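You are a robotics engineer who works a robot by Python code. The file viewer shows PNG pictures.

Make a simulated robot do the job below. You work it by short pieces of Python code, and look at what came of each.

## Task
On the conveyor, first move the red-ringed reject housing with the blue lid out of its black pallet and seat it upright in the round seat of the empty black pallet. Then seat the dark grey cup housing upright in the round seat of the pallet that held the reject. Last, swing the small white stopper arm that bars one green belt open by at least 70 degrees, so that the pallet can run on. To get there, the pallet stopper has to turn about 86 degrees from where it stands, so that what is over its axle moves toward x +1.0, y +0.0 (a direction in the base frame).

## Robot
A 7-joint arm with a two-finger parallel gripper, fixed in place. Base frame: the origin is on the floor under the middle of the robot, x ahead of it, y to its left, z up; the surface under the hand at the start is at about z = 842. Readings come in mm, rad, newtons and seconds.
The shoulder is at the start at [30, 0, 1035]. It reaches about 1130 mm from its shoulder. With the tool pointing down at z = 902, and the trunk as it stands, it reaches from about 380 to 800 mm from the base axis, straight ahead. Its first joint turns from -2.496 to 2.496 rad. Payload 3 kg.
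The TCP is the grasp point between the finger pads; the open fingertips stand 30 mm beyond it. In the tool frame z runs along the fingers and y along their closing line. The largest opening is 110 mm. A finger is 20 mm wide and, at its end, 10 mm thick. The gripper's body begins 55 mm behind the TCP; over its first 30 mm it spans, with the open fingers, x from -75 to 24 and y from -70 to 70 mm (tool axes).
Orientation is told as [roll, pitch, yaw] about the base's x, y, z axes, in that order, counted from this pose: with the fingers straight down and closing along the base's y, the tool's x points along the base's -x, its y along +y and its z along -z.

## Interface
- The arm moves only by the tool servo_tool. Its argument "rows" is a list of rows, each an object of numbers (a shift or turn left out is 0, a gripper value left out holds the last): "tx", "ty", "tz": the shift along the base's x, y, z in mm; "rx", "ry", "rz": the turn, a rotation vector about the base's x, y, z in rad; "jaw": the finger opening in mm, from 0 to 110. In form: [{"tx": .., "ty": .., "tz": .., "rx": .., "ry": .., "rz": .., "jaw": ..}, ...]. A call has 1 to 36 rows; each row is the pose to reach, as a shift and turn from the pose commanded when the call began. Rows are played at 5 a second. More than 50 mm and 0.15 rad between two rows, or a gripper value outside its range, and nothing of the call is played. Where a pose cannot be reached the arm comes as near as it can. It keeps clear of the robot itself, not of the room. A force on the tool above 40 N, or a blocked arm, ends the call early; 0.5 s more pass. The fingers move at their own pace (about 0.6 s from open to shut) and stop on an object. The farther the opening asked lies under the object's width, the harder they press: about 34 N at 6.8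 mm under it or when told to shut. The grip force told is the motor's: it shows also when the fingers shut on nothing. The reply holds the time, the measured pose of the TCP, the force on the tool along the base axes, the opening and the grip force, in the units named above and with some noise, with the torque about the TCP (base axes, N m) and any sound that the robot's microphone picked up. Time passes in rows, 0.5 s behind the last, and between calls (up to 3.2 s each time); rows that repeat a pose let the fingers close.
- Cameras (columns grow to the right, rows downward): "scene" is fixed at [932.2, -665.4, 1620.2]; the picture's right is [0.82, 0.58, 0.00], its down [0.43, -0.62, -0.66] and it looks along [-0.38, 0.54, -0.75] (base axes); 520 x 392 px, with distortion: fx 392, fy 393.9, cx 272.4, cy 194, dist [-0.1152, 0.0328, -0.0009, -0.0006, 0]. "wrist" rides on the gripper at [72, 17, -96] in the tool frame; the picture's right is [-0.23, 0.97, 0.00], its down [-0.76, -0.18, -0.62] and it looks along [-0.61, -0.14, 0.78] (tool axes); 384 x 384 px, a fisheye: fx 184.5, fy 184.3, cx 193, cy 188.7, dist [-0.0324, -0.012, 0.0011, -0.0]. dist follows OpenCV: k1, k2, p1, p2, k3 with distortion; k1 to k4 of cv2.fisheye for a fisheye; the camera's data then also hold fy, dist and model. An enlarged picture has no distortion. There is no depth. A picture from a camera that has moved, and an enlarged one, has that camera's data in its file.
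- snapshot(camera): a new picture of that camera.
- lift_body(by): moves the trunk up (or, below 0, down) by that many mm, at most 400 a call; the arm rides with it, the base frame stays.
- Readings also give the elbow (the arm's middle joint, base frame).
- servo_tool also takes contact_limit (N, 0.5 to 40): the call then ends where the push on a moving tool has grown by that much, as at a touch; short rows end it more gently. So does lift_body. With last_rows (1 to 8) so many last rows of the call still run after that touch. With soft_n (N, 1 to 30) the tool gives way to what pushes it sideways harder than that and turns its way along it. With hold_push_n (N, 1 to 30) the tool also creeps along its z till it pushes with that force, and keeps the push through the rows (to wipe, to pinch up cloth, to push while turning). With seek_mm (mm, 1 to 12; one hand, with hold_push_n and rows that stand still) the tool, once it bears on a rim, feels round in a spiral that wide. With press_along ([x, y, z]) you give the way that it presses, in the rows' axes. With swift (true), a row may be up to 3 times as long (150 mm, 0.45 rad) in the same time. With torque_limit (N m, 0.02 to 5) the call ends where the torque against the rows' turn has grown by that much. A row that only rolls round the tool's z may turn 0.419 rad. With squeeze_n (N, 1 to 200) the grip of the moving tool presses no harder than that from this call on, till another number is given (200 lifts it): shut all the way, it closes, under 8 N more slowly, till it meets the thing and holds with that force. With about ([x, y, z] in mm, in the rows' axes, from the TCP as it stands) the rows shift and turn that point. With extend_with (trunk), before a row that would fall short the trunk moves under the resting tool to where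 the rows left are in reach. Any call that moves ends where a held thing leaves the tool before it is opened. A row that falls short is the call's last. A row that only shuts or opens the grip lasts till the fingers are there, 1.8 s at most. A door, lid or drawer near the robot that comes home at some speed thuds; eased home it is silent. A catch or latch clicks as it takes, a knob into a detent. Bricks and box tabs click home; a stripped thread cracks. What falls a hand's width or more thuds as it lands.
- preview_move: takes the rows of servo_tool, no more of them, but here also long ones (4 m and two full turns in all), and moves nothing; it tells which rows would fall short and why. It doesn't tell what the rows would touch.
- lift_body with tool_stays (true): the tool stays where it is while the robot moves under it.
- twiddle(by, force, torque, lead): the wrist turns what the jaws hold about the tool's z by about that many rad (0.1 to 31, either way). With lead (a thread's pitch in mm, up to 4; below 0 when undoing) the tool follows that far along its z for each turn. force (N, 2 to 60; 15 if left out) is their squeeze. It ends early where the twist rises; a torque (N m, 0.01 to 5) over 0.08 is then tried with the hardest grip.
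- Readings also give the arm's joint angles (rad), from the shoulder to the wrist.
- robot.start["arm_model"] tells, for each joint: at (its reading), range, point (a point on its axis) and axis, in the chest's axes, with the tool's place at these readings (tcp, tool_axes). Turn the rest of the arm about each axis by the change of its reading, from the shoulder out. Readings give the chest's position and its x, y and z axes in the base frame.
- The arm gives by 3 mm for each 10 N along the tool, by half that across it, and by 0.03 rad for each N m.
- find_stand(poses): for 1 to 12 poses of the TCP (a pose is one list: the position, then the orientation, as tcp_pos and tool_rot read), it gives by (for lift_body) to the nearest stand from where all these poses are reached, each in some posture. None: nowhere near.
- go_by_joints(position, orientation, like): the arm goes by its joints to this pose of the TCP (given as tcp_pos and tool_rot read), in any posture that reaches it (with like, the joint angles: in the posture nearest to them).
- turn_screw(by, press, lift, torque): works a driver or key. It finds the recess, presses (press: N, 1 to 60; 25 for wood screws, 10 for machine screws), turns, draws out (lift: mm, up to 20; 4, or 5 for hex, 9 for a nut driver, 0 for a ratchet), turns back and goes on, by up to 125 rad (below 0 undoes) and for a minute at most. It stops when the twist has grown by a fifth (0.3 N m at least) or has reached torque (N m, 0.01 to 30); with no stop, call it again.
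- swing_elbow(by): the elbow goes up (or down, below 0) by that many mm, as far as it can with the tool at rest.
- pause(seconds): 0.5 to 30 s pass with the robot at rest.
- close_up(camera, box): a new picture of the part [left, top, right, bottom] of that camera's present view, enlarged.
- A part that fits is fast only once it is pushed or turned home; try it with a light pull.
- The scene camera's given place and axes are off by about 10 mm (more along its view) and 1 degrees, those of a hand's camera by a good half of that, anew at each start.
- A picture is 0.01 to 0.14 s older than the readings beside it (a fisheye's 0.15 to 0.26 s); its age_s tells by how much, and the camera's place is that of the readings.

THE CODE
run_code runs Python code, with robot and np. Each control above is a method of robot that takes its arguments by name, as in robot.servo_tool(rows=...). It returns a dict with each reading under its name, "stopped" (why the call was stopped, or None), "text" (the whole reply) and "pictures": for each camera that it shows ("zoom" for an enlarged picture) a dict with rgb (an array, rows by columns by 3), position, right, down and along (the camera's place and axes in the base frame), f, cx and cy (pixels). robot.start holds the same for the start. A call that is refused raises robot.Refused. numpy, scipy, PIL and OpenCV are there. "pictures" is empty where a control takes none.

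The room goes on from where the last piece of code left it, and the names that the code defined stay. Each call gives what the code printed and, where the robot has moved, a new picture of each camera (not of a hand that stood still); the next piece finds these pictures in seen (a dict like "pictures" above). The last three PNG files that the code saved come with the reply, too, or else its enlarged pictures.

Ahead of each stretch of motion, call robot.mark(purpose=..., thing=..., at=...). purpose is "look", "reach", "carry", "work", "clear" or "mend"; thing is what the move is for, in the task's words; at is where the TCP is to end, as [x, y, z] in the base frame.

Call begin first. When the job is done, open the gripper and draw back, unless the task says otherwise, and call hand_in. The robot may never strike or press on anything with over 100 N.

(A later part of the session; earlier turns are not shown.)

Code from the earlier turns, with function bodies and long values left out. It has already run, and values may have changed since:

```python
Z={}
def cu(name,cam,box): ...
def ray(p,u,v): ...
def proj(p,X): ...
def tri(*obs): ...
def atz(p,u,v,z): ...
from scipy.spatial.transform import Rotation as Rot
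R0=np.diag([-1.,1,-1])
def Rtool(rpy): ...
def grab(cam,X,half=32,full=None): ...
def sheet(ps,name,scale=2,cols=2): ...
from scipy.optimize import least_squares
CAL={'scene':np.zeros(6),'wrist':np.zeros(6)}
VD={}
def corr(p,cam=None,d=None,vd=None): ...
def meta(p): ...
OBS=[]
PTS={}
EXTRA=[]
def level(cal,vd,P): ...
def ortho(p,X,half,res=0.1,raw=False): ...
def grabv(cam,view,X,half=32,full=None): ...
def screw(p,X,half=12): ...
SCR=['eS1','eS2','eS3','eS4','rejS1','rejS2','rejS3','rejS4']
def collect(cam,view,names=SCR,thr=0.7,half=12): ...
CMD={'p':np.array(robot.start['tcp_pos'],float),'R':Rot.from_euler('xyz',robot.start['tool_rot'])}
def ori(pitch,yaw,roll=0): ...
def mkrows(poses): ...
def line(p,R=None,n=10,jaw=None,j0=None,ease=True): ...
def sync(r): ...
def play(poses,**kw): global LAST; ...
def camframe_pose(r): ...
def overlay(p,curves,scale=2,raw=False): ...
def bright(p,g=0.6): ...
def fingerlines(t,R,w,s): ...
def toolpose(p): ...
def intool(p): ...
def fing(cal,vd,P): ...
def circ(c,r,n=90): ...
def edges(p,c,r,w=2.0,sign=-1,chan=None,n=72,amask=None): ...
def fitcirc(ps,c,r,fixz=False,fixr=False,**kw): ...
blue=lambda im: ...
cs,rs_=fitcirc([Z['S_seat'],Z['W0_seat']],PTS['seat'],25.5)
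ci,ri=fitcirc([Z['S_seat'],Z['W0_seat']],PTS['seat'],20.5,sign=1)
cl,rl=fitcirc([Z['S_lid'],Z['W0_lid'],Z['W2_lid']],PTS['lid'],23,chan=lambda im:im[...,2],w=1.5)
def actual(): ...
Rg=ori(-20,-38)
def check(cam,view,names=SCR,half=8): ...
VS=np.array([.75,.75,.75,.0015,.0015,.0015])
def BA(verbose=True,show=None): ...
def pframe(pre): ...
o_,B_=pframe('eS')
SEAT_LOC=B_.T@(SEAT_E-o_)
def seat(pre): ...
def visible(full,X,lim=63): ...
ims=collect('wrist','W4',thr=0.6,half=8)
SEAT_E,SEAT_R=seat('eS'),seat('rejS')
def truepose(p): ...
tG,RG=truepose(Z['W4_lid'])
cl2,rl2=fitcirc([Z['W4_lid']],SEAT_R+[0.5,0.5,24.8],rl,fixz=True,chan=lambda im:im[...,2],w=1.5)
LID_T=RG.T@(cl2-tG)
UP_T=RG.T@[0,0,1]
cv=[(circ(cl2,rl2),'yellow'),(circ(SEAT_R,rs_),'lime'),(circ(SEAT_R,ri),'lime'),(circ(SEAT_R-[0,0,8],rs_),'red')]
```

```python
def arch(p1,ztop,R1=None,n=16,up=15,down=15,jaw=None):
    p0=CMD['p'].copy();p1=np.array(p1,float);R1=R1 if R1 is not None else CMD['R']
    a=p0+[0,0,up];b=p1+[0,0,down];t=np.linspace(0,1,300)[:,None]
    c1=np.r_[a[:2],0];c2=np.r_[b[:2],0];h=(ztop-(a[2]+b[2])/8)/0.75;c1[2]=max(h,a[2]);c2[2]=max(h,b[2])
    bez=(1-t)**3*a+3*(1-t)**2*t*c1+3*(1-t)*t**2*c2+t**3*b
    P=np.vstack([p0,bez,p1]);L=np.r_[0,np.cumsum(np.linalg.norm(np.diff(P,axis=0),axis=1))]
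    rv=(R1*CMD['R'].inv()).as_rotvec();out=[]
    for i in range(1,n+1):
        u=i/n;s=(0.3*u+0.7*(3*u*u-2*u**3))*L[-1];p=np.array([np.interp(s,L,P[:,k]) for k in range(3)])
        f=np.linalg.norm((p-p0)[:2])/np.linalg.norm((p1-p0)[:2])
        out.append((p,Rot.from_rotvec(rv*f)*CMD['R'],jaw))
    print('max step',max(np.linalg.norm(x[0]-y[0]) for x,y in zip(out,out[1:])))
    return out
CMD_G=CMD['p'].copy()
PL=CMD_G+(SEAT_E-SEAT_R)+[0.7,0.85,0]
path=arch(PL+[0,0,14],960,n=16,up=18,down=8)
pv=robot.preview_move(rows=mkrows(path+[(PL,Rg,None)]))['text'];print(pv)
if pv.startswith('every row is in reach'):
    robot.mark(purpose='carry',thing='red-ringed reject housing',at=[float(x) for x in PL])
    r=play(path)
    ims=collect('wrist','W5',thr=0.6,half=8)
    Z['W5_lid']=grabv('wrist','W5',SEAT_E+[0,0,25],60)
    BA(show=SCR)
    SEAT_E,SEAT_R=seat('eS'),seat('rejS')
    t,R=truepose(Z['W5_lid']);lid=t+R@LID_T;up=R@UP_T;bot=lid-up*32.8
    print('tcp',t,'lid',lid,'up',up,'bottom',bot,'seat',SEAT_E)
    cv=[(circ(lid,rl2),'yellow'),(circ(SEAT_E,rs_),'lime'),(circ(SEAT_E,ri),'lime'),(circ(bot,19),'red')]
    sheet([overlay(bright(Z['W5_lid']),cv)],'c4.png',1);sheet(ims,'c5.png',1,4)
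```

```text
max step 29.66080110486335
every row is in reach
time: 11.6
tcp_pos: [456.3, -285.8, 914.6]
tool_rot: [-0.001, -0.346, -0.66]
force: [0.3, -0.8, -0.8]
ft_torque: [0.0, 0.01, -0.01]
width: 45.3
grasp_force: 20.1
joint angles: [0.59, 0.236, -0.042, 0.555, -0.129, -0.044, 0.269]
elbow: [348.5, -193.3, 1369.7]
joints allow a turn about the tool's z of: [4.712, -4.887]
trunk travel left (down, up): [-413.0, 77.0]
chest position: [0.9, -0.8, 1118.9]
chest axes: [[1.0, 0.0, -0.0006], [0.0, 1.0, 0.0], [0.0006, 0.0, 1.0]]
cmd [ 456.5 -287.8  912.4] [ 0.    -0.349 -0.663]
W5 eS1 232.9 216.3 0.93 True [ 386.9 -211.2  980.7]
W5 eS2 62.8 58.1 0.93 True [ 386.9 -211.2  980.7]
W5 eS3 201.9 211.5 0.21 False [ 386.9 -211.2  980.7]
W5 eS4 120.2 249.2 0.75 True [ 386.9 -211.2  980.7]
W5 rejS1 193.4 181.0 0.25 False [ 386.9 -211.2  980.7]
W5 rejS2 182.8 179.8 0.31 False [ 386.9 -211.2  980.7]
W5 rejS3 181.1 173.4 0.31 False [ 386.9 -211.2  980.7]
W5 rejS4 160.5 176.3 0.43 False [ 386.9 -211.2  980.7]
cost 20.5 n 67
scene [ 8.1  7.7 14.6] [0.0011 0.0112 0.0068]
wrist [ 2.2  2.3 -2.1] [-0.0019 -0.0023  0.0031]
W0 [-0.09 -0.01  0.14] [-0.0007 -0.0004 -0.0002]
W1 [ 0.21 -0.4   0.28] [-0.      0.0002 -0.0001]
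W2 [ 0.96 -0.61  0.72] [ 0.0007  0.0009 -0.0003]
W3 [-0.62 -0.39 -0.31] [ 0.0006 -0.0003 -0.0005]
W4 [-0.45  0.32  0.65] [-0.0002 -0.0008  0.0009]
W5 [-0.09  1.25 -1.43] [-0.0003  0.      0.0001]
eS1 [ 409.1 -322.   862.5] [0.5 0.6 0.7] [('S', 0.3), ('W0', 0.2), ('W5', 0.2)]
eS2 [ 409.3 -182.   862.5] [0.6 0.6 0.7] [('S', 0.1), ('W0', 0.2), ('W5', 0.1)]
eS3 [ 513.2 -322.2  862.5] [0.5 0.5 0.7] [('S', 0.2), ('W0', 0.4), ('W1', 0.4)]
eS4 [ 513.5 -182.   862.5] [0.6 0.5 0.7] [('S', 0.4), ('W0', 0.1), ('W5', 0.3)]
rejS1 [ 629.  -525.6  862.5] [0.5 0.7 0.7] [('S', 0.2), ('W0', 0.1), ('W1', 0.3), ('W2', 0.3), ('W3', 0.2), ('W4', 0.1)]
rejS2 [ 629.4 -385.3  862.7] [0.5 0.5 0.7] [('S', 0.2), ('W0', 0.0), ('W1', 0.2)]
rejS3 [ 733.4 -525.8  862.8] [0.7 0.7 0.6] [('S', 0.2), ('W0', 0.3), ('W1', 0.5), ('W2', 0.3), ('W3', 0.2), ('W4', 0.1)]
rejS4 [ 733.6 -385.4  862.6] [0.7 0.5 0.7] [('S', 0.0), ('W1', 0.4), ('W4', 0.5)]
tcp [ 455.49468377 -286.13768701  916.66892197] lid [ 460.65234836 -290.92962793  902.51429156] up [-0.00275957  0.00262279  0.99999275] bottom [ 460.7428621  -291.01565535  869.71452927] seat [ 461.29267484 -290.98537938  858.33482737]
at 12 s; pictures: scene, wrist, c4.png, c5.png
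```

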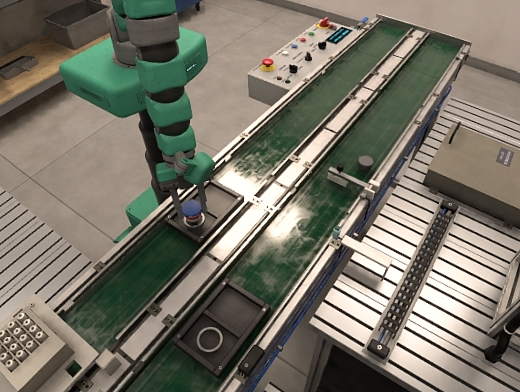

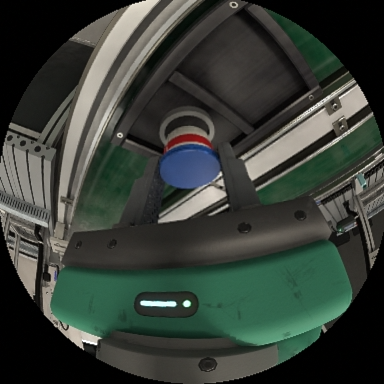

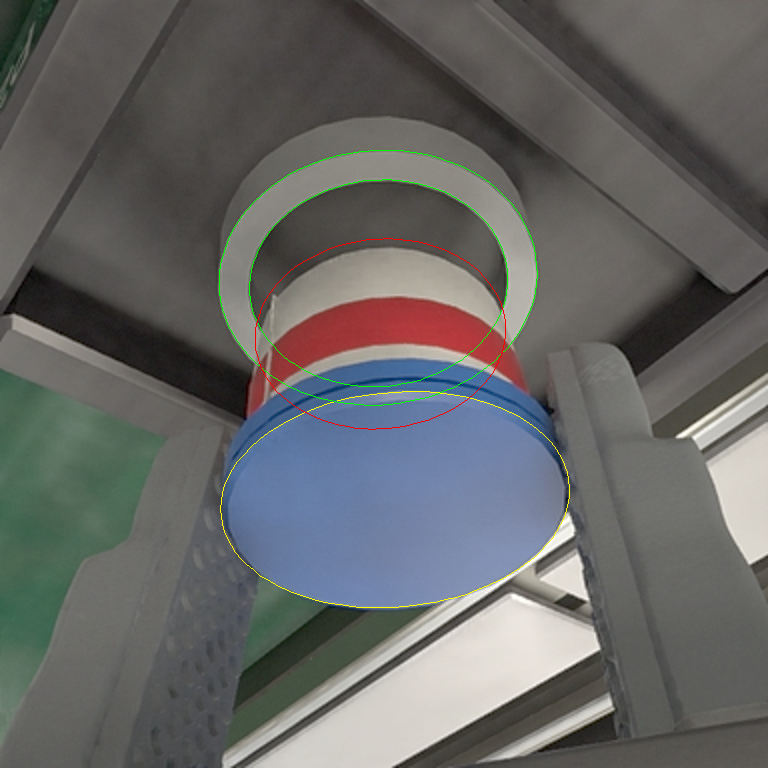

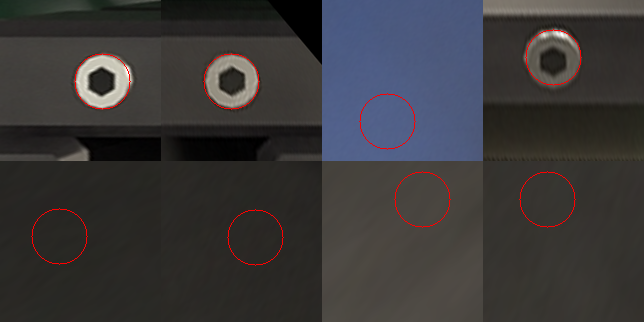

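```python
p0=CMD['p'].copy()
path=[(p0+[0.4,0,-d],Rg,None) for d in (4.5,9,13,16,18,19.5,20.5,21.5,22.5,23.5)]
r=play(path,contact_limit=4)
ims=collect('wrist','W6',SCR[:4],thr=0.6,half=8)
Z['W6_lid']=grabv('wrist','W6',SEAT_E+[0,0,20],60)
BA(False)
SEAT_E,SEAT_R=seat('eS'),seat('rejS')
t,R=truepose(Z['W6_lid']);lid=t+R@LID_T;up=R@UP_T;bot=lid-up*32.8
print('tcp',t,'lid',lid,'up',up,'bottom',bot,'seat',SEAT_E)
cv=[(circ(SEAT_E+[0,0,24.8],rl2),'yellow'),(circ(SEAT_E,rs_),'lime'),(circ(SEAT_E,ri),'lime'),(circ(lid,rl2),'red')]
sheet([overlay(bright(Z['W6_lid']),cv)],'c6.png',1);sheet([overlay(grabv('scene','S',SEAT_E),cv[:3])],'c7.png',1)
```

```text
time: 13.3
tcp_pos: [456.3, -287.4, 899.5]
tool_rot: [-0.001, -0.348, -0.66]
force: [-0.6, 0.1, 1.1]
ft_torque: [0.02, 0.0, 0.0]
width: 45.3
grasp_force: 20.4
joint angles: [0.593, 0.25, -0.049, 0.553, -0.124, -0.056, 0.271]
elbow: [360.9, -197.9, 1357.2]
joints allow a turn about the tool's z of: [4.712, -4.887]
trunk travel left (down, up): [-413.0, 77.0]
chest position: [0.8, -0.8, 1118.9]
chest axes: [[1.0, 0.0001, -0.0005], [-0.0001, 1.0, 0.0], [0.0005, 0.0, 1.0]]
stopped in row 6: the force on the tool changed by as much as was asked; the commanded pose now lies on the row's line, as far along as the tool got
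STOPPED stopped in row 6: the force on the tool changed by as much as was asked; the commanded pose now lies on the row's line, as far along as the tool got
cmd [ 456.3 -287.4  899.5] [-0.001 -0.348 -0.66 ]
W6 eS1 226.1 225.2 0.89 True [ 388.4 -212.8  964.7]
W6 eS3 192.2 203.6 0.9 True [ 388.4 -212.8  964.7]
W6 eS4 139.0 322.8 0.7 True [ 388.4 -212.8  964.7]
tcp [ 457.20694039 -287.77162022  897.73096351] lid [ 462.32901882 -292.5741357   883.56699791] up [-2.68415090e-04  3.34581552e-03  9.99994367e-01] bottom [ 462.33782284 -292.68387845  850.76718268] seat [ 461.2988489  -291.10561414  858.87070876]
at 13 s; pictures: scene, wrist, c6.png, c7.png
```

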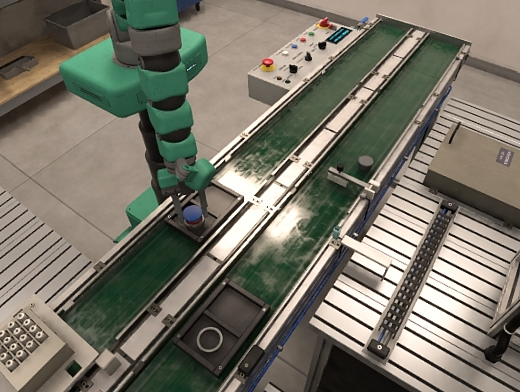

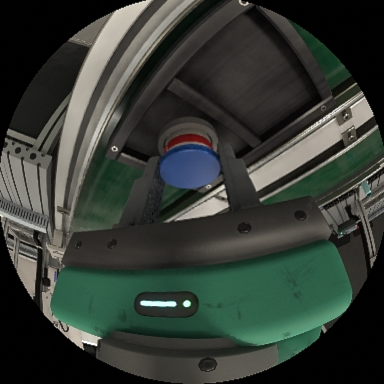

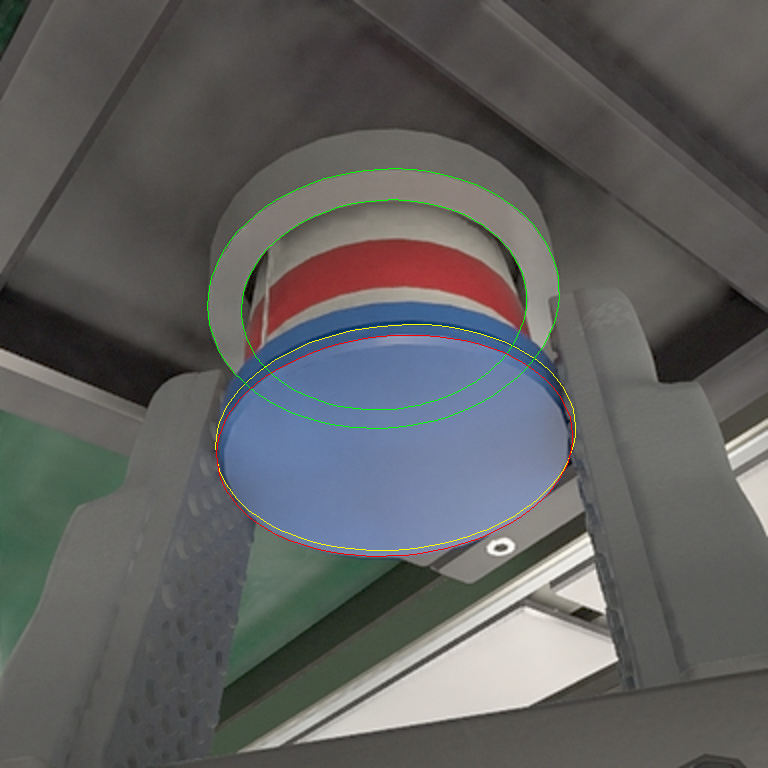

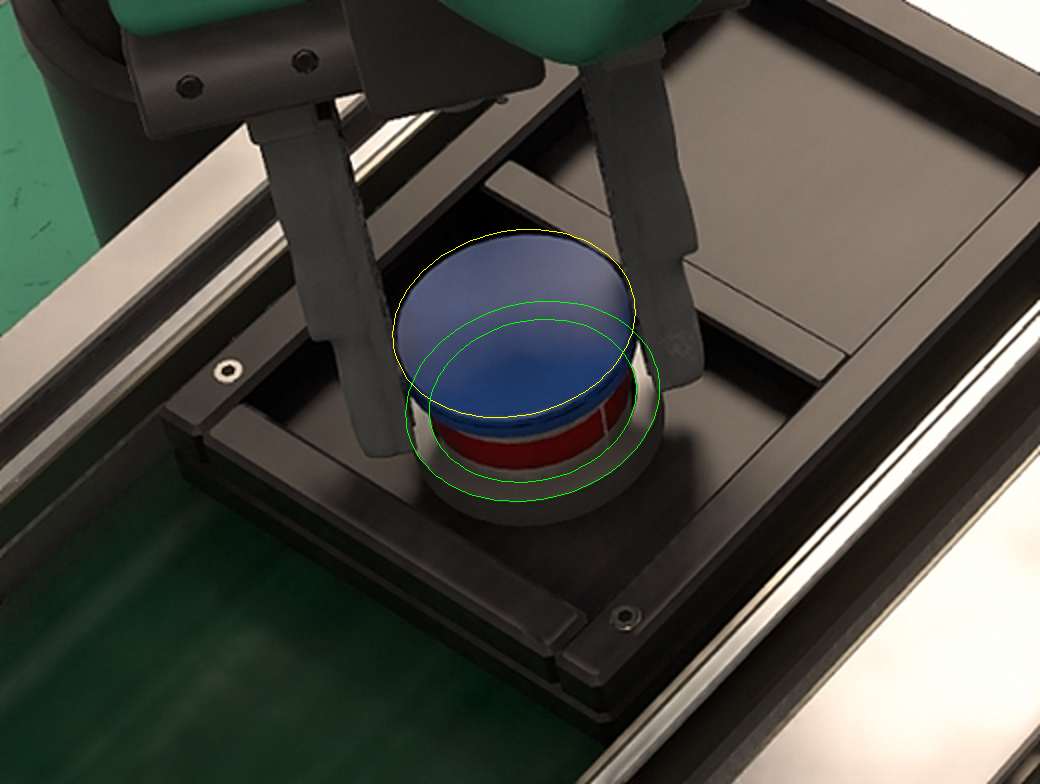

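```python
OBS[:]=[o for o in OBS if o[1]['view']!='W6'];BA(False)
cc,rc=fitcirc([Z['S_cup'],Z['W0_cup']],PTS['cup'],20.8,w=1.5,chan=lambda im:im[...,0]+im[...,2])
CMD['p']=np.array([456.9,-287.8,897.5]);CMD['R']=Rg
robot.mark(purpose='clear',thing='red-ringed reject housing',at=[457,-288,930])
p0=CMD['p'].copy()
r=play([(p0,Rg,64),(p0+[0,0,12],Rg,64),(p0+[0,0,32],Rg,64)])
Rc=ori(-20,5);ztc=(Rc.as_matrix()@R0)[:,2]
GC=cc-[0,0,2]-19.5*ztc;print(GC)
path=arch(GC+[0,0,50],995,Rc,n=17,up=2,down=10,jaw=64)
print([np.round(p).tolist() for p,_,_ in path])
pv=robot.preview_move(rows=mkrows(path+[(GC,Rc,None)]))['text'];print(pv)
if pv.startswith('every row is in reach') and not r['stopped']:
    robot.mark(purpose='reach',thing='dark grey cup housing',at=[float(x) for x in GC])
    r=play(path)
    check('scene','S')
    Z['W7_cup']=grabv('wrist','W7',cc-[0,0,10],45)
    Z['W7_stop']=grabv('wrist','W7',[720,27,875],60)
    cv=[(circ(cc,rc),'yellow'),(circ(cc-[0,0,30],18),'red')]
    sheet([overlay(bright(Z['W7_cup']),cv),overlay(bright(Z['W7_stop']),[])],'d1.png',1)
    sheet([grabv('scene','S',SEAT_E)],'d2.png',2)
```

```text
circle [717.18 117.56 867.16] dia 42.39 med 0.125 144
time: 14.7
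tcp_pos: [456.2, -287.4, 931.3]
tool_rot: [0.0, -0.346, -0.66]
force: [1.2, 0.7, -1.0]
ft_torque: [-0.05, 0.05, -0.01]
width: 64.0
grasp_force: 0.0
joint angles: [0.588, 0.222, -0.035, 0.555, -0.133, -0.03, 0.26]
elbow: [345.8, -198.1, 1382.4]
joints allow a turn about the tool's z of: [4.887, -5.061]
trunk travel left (down, up): [-413.0, 77.0]
chest position: [1.0, -1.0, 1118.9]
chest axes: [[1.0, 0.0001, -0.0006], [-0.0001, 1.0, 0.0002], [0.0006, -0.0002, 1.0]]
cmd [ 456.9 -287.8  929.5] [ 0.    -0.349 -0.663]
[710.53856333 116.97837178 883.48187023]
max step 41.639997736640346
[[458.0, -285.0, 942.0], [466.0, -274.0, 956.0], [478.0, -255.0, 967.0], [493.0, -230.0, 977.0], [511.0, -202.0, 984.0], [531.0, -170.0, 989.0], [552.0, -136.0, 993.0], [574.0, -102.0, 995.0], [596.0, -66.0, 995.0], [618.0, -31.0, 994.0], [639.0, 2.0, 991.0], [658.0, 34.0, 987.0], [676.0, 63.0, 981.0], [692.0, 87.0, 973.0], [704.0, 107.0, 962.0], [710.0, 117.0, 946.0], [711.0, 117.0, 933.0]]
every row is in reach
time: 18.6
tcp_pos: [710.9, 118.8, 934.8]
tool_rot: [0.001, -0.346, 0.085]
force: [0.2, 0.4, 0.8]
ft_torque: [0.02, -0.01, 0.01]
width: 64.0
grasp_force: 0.0
joint angles: [-0.18, 0.332, -0.007, 0.346, -0.07, 0.141, 0.164]
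elbow: [476.9, 84.3, 1339.6]
joints allow a turn about the tool's z of: [2.967, -3.316]
trunk travel left (down, up): [-413.0, 77.0]
chest position: [1.2, -0.8, 1118.9]
chest axes: [[1.0, 0.0001, -0.0008], [-0.0001, 1.0, 0.0], [0.0008, 0.0, 1.0]]
cmd [710.5 117.  933.5] [ 0.    -0.349  0.087]
S eS1 0.94 [-0.1 -0.1]
S eS2 0.97 [ 0.1 -0. ]
S eS3 0.88 [ 0.1 -0.1]
S eS4 0.96 [0.1 0.1]
S rejS1 0.95 [ 0. -0.]
S rejS2 0.96 [-0.1 -0. ]
S rejS3 0.94 [-0.1  0.1]
S rejS4 0.96 [ 0. -0.]
at 19 s; pictures: scene, wrist, d1.png, d2.png
```

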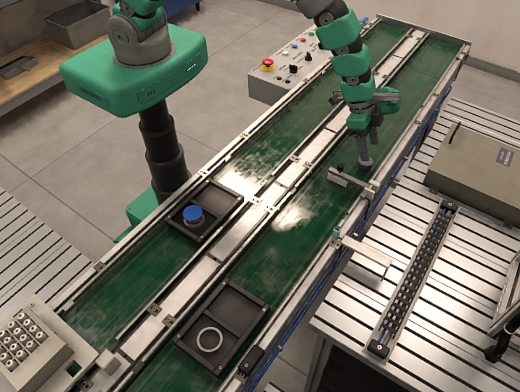

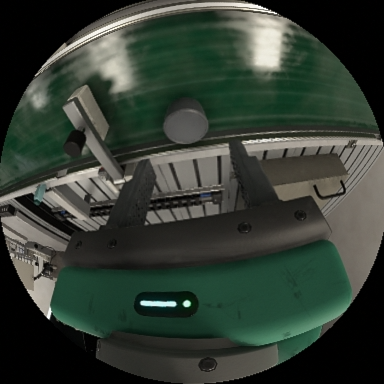

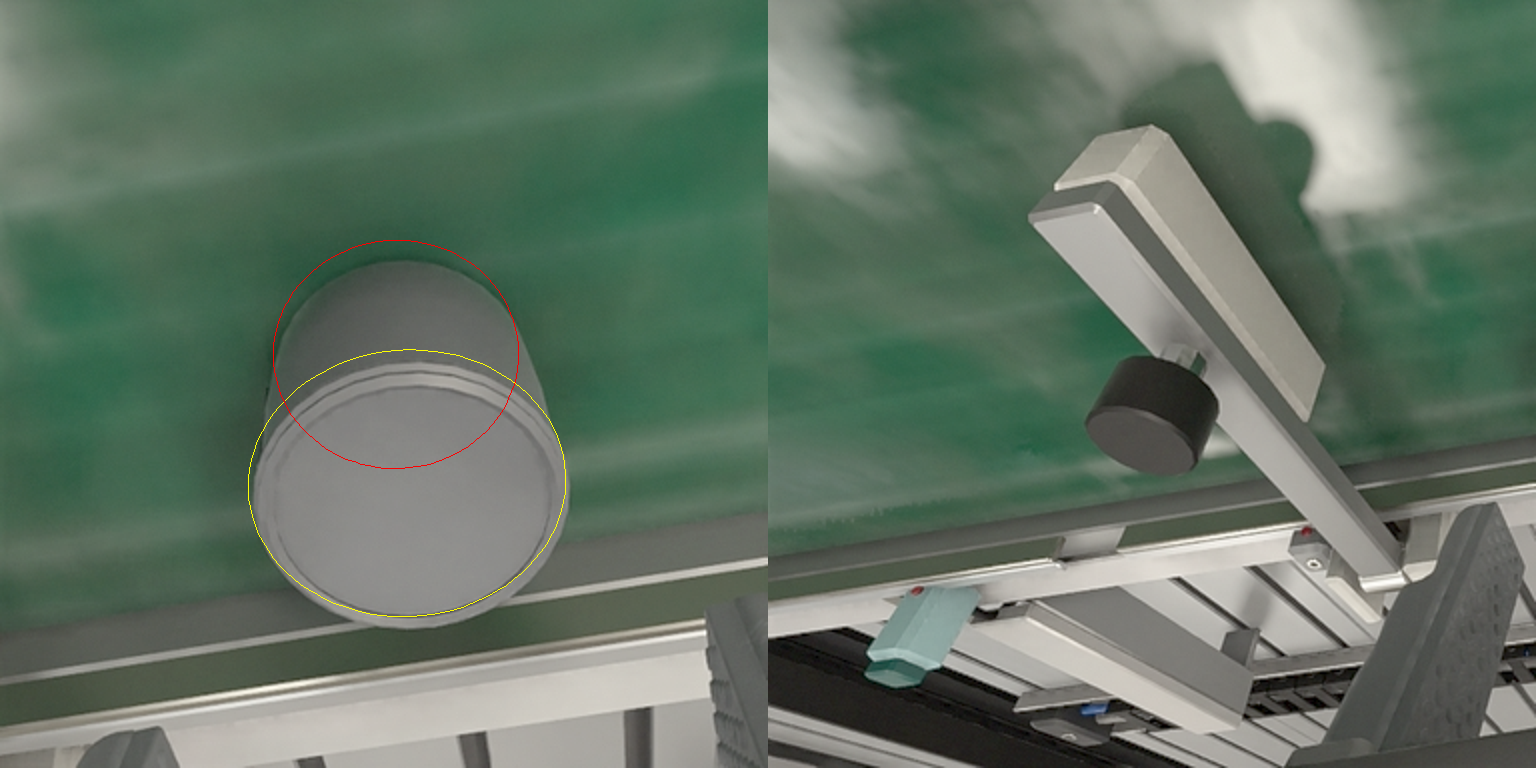

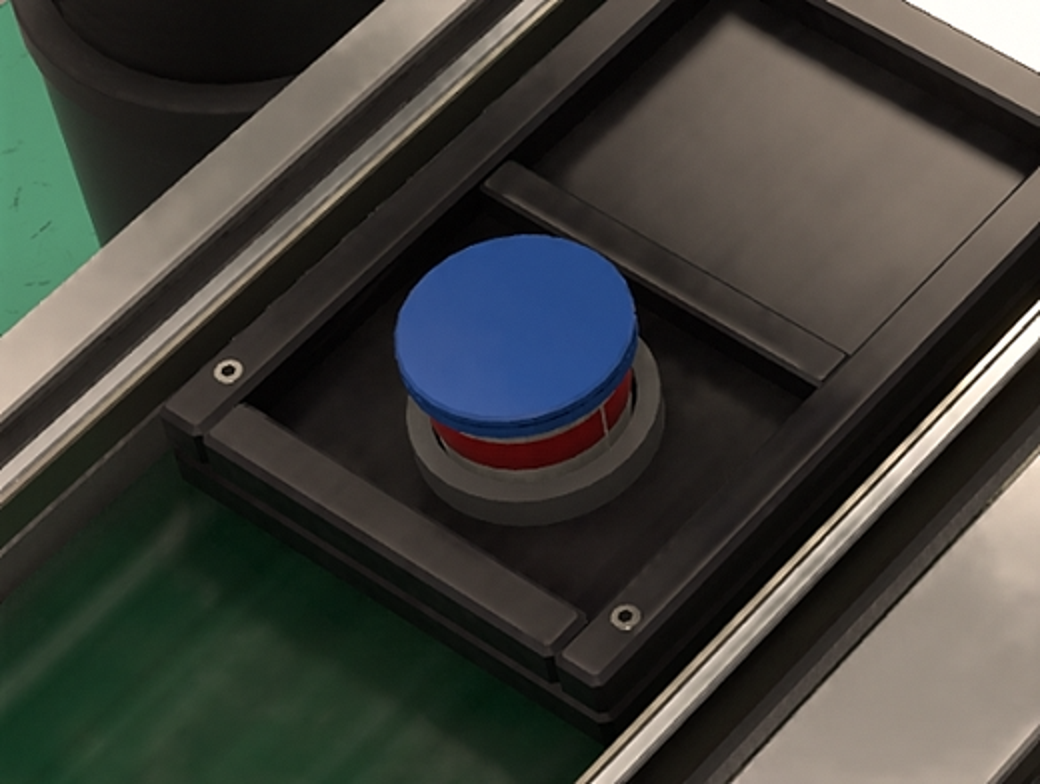

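```python
Z['s_stop2']['cam']='scene';Z['s_stop2']['view']='S';Z['s_cup2']['cam']='scene';Z['s_cup2']['view']='S'
def add(n,zn,u,v,s=1.0,sc=2):
    OBS[:]=[o for o in OBS if not(o[0]==n and o[1]['view']==Z[zn]['view'])]
    OBS.append((n,meta(Z[zn]),(u+.5)/sc-.5,(v+.5)/sc-.5,s))
for n,a,b in (('sens',(672,587),(546,563)),('knob',(302,125),(374,440)),('tipA',(104,196),(267,221)),('tipB',(141,152),(329,209))):
    add(n,'s_stop2',*a);add(n,'W7_stop',*b)
    PTS[n]=tri((corr(Z['s_stop2']),a[0]/2,a[1]/2),(corr(Z['W7_stop']),b[0]/2,b[1]/2))[0]
ch=lambda im:im[...,0]+im[...,2]
for zn,c0 in (('W7_cup',cc+[2,0.3,0]),('s_cup2',cc),('W0_cup',cc)):
    c_,r_=fitcirc([Z[zn]],c0,21.1,fixz=True,w=0.9,chan=ch)
    u,v=proj(corr(Z[zn]),c_)[0];add('cup',zn,u,v,0.8,1)
BA(show=['cup','knob','sens','tipA','tipB','rejS1','eS1'])
cc=PTS['cup'].copy();t7,R7=truepose(Z['W7_cup']);print('tcp',t7,t7-CMD['p'])
Z['W7_hinge']=grabv('wrist','W7',[770,27,875],32);Z['W7_knob']=grabv('wrist','W7',[680,27,885],32)
cv=[(circ(cc,21.1),'yellow'),(circ(cc-[0,0,28],18),'red')]
sheet([overlay(bright(Z['W7_cup']),cv),overlay(bright(Z['s_cup2']),cv)],'d3.png',1)
sheet([bright(Z['W7_hinge']),bright(Z['W7_knob'])],'d4.png',2)
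```

```text
circle [719.12 117.77 867.16] dia 42.73 med 0.062 71
circle [717.24 117.66 867.16] dia 42.54 med 0.132 72
circle [717.13 117.47 867.16] dia 42.46 med 0.122 72
cost 22.2 n 74
scene [ 6.7  7.7 14.3] [0.0013 0.013  0.0064]
wrist [ 2.2  2.3 -2.1] [-0.0022 -0.0023  0.0041]
W0 [-0.11  0.24  0.03] [-0.0009 -0.0002  0.0002]
W1 [ 0.25 -0.36  0.29] [-0.0001  0.0001 -0.0001]
W2 [ 0.94 -0.59  0.72] [ 0.0007  0.0009 -0.0003]
W3 [-0.62 -0.35 -0.29] [ 0.0006 -0.0003 -0.0005]
W4 [-0.45  0.35  0.66] [-0.0002 -0.0008  0.0009]
W5 [ 0.17  1.26 -1.47] [-0.0003  0.0001  0.0001]
W7 [-0.13 -0.48 -0.1 ] [ 0.0004 -0.0002 -0.0001]
cup [717.8 117.8 867.8] [0.8 0.7 0.9] [('W7', 0.2), ('S', 0.1), ('W0', 0.4)]
knob [682.   27.1 904. ] [0.7 0.6 0.8] [('W0', 1.4), ('S', 0.8), ('W7', 0.7)]
sens [765.4   2.8 869.4] [0.8 0.8 0.9] [('S', 0.0), ('W7', 0.0)]
tipA [653.6  20.8 876.7] [0.7 0.7 0.8] [('S', 0.5), ('W7', 0.4)]
tipB [653.6  33.  876.9] [0.7 0.7 0.8] [('S', 0.2), ('W7', 0.1)]
rejS1 [ 629.  -525.5  862.5] [0.5 0.6 0.6] [('S', 0.2), ('W0', 0.1), ('W1', 0.3), ('W2', 0.3), ('W3', 0.2), ('W4', 0.1)]
eS1 [ 409.3 -321.8  862.5] [0.5 0.6 0.6] [('S', 0.3), ('W0', 0.2), ('W5', 0.2)]
tcp [711.27693478 118.00078329 934.11775463] [0.73837144 1.02241152 0.6358844 ]
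at 19 s; pictures: d4.png
```

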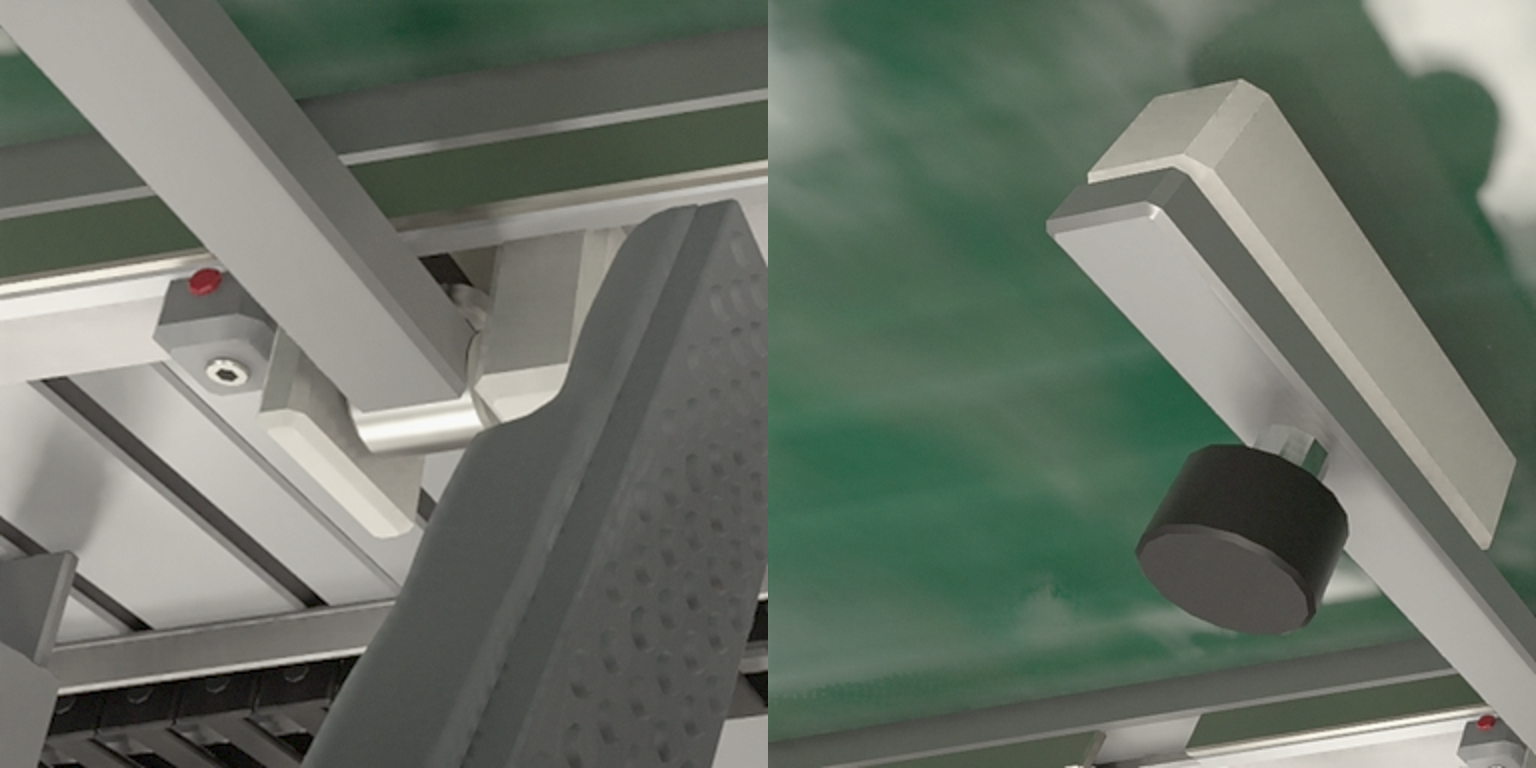

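View /workdir/runs/start0/d3.png

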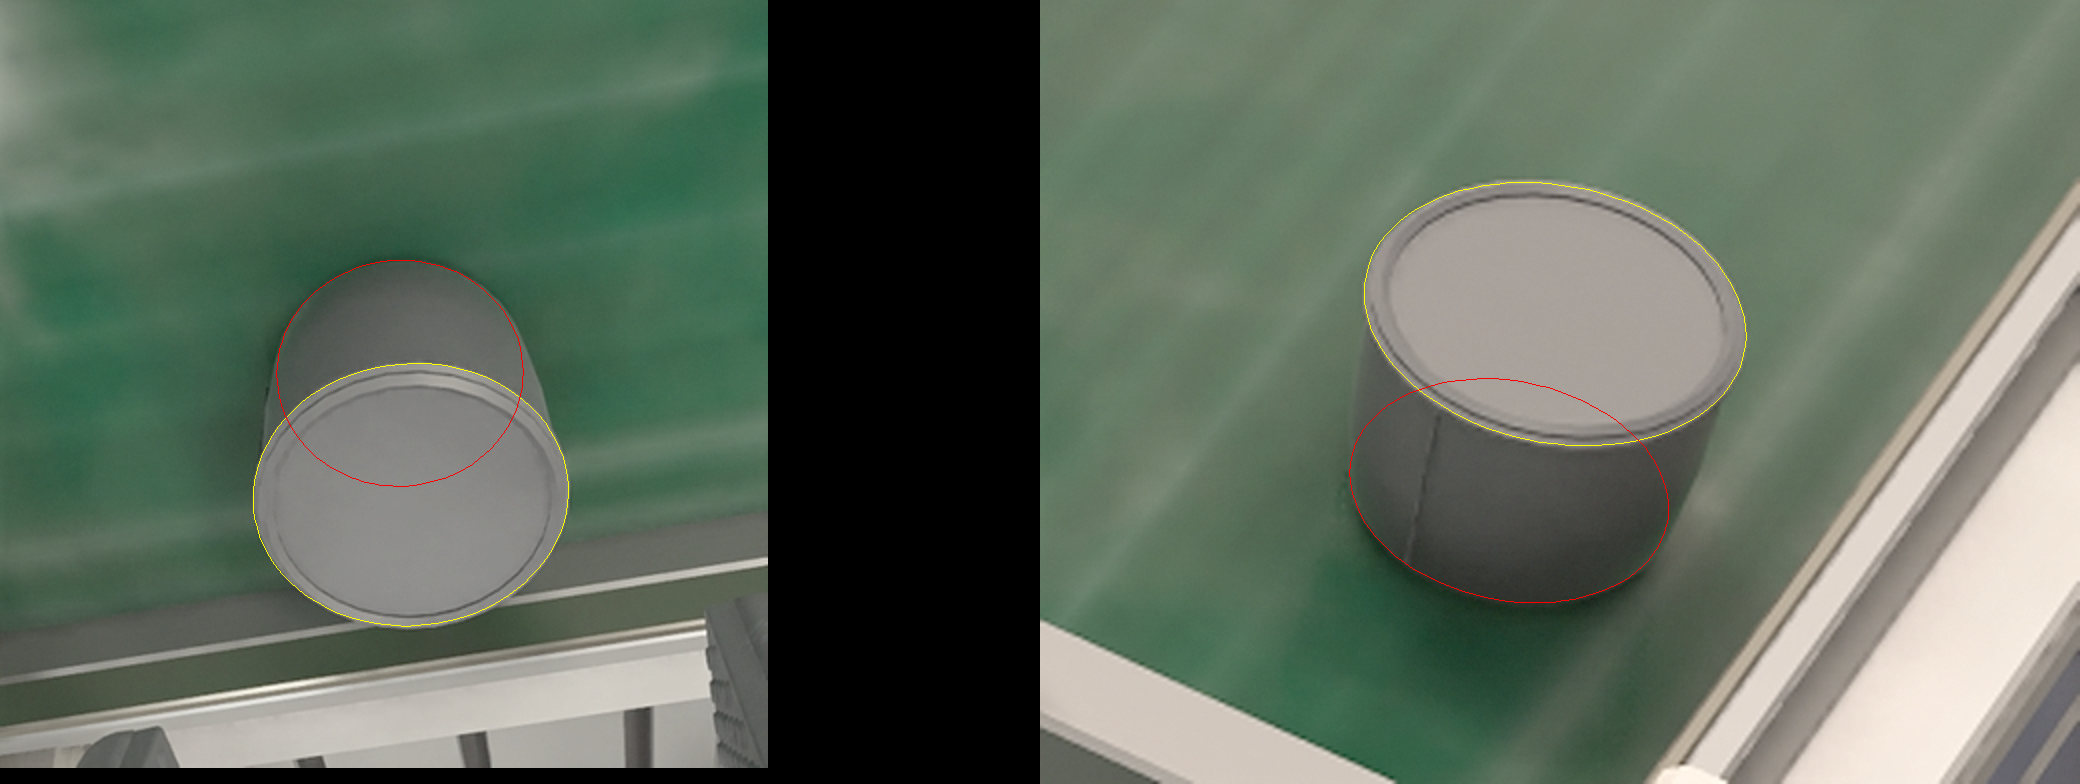

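```python
GC=cc-[0,0,2]-21.5*ztc;print(GC)
r=play(line(GC-[0.7,0.9,0.3],Rc,5))
p=grabv('wrist','W8',cc-[0,0,10],55);Z['W8_cup']=p
c_,r_=fitcirc([p],cc,21.25,fixr=True,w=2.0,chan=ch)
t,R=truepose(p);ct=R.T@(c_-t);print('cup top in tool',ct)
sheet([overlay(bright(p),[(circ(c_,r_),'yellow')])],'d5.png',1)
if not r['stopped'] and abs(ct[1])<2 and abs(ct[0])<4 and 16<ct[2]<23:
    r=play([(CMD['p'],Rc,0)])
    p=grabv('wrist','W9',cc-[0,0,10],55);Z['W9_cup']=p
    c_,r_=fitcirc([p],c_,21.25,fixr=True,w=2.0,chan=ch)
    t,R=truepose(p);CUP_T=R.T@(c_-t);CUP_UP=R.T@[0,0,1];print(t,CUP_T,CUP_UP)
    sheet([overlay(bright(p),[(circ(c_,r_),'yellow'),(circ(c_-[0,0,28],18),'red')])],'d6.png',1)
```

```text
[710.49112052 117.12032351 886.01085784]
time: 20.0
tcp_pos: [708.8, 117.9, 886.2]
tool_rot: [-0.001, -0.345, 0.084]
force: [0.5, -0.2, 0.4]
ft_torque: [0.02, 0.0, 0.0]
width: 64.0
grasp_force: 0.1
joint angles: [-0.169, 0.361, -0.014, 0.344, -0.072, 0.113, 0.175]
elbow: [491.1, 84.2, 1302.5]
joints allow a turn about the tool's z of: [2.967, -3.316]
trunk travel left (down, up): [-413.0, 77.0]
chest position: [1.2, -0.8, 1118.9]
chest axes: [[1.0, 0.0, -0.0008], [0.0, 1.0, 0.0], [0.0008, 0.0, 1.0]]
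cmd [709.8 116.2 885.7] [ 0.    -0.349  0.087]
circle [720.94 117.09 865.02] dia 42.5 med 0.094 70
cup top in tool [-3.96773945 -0.61449248 24.3395814 ]
at 20 s; pictures: scene, wrist, d5.png
```

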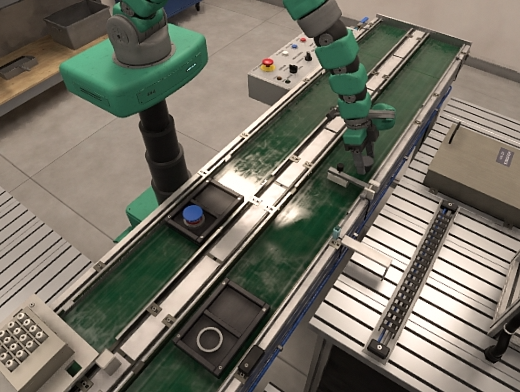

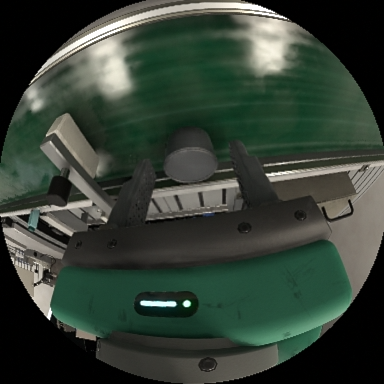

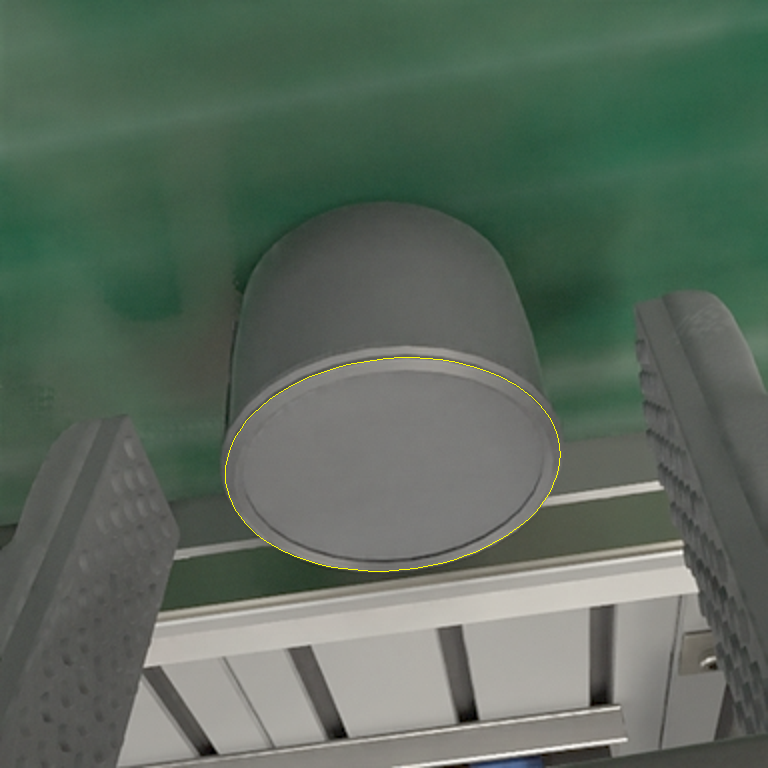

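```python
p=Z['W8_cup']
t,R=truepose(p);print(t,R.T@(cc-t))
cv=[(circ(cc,21.1),'yellow'),(circ(cc-[0,0,28],18),'red')]
Z['W8_knob']=grabv('wrist','W8',[672,27,885],36)
def cross(X,s=1.5):return [(np.array([X-d,X+d]),'red') for d in np.eye(3)*s]
sheet([overlay(bright(p),cv),overlay(bright(Z['W8_knob']),cross(PTS['tipA'])+cross(PTS['tipB'])+[(circ(PTS['knob'],9),'yellow')])],'d7.png',1)
```

```text
[708.94335019 116.64193017 886.57536863] [-2.03763572  0.3215477  20.68733091]
at 20 s; pictures: d7.png
```

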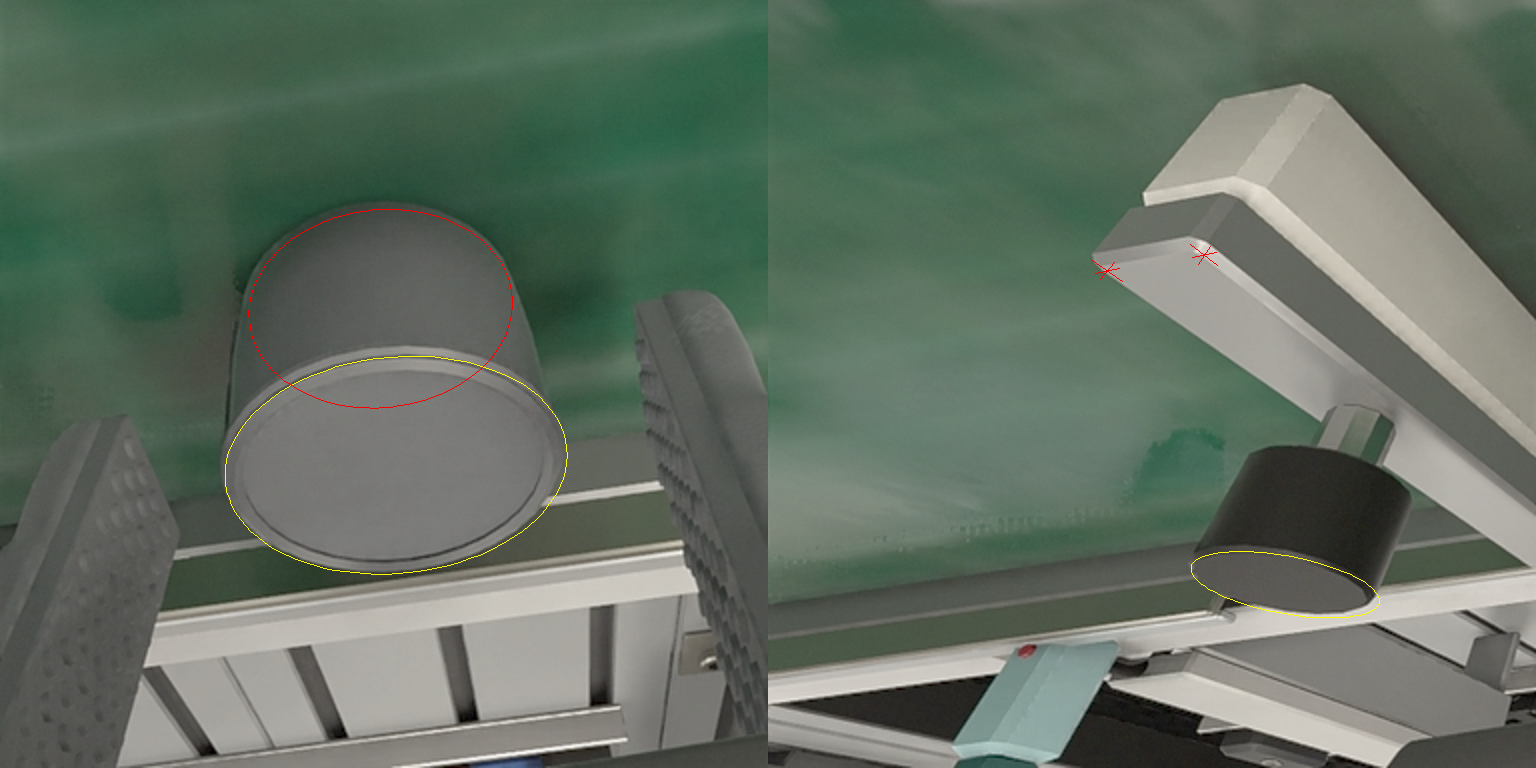

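```python
r=play([(CMD['p'],Rc,0)])
p=grabv('wrist','W9',cc-[0,0,10],45);Z['W9_cup']=p
Z['W9_knob']=grabv('wrist','W9',[672,27,885],36)
t,R=truepose(p);print(t,R.T@(cc-t))
sheet([overlay(bright(p),cv),overlay(bright(Z['W9_knob']),cross(PTS['tipA'])+cross(PTS['tipB'])+[(circ(PTS['knob'],9),'yellow')])],'d8.png',1)
```

```text
time: 21.2
tcp_pos: [708.4, 117.5, 886.4]
tool_rot: [0.001, -0.345, 0.083]
force: [-0.1, 0.3, 0.7]
mean force: [0.0, 0.07, 0.16]
ft_torque: [0.01, 0.02, -0.01]
width: 38.9
grasp_force: 23.2
joint angles: [-0.169, 0.36, -0.012, 0.344, -0.07, 0.113, 0.171]
elbow: [491.0, 84.6, 1300.9]
joints allow a turn about the tool's z of: [2.967, -3.316]
trunk travel left (down, up): [-413.0, 77.0]
chest position: [1.0, -0.8, 1118.9]
chest axes: [[1.0, 0.0, -0.0007], [0.0, 1.0, 0.0], [0.0007, 0.0, 1.0]]
cmd [709.8 116.2 885.7] [ 0.    -0.349  0.087]
[708.57520111 116.32888596 886.76020939] [-2.36494352  0.57932859 20.99362725]
at 21 s; pictures: scene, wrist, d8.png
```

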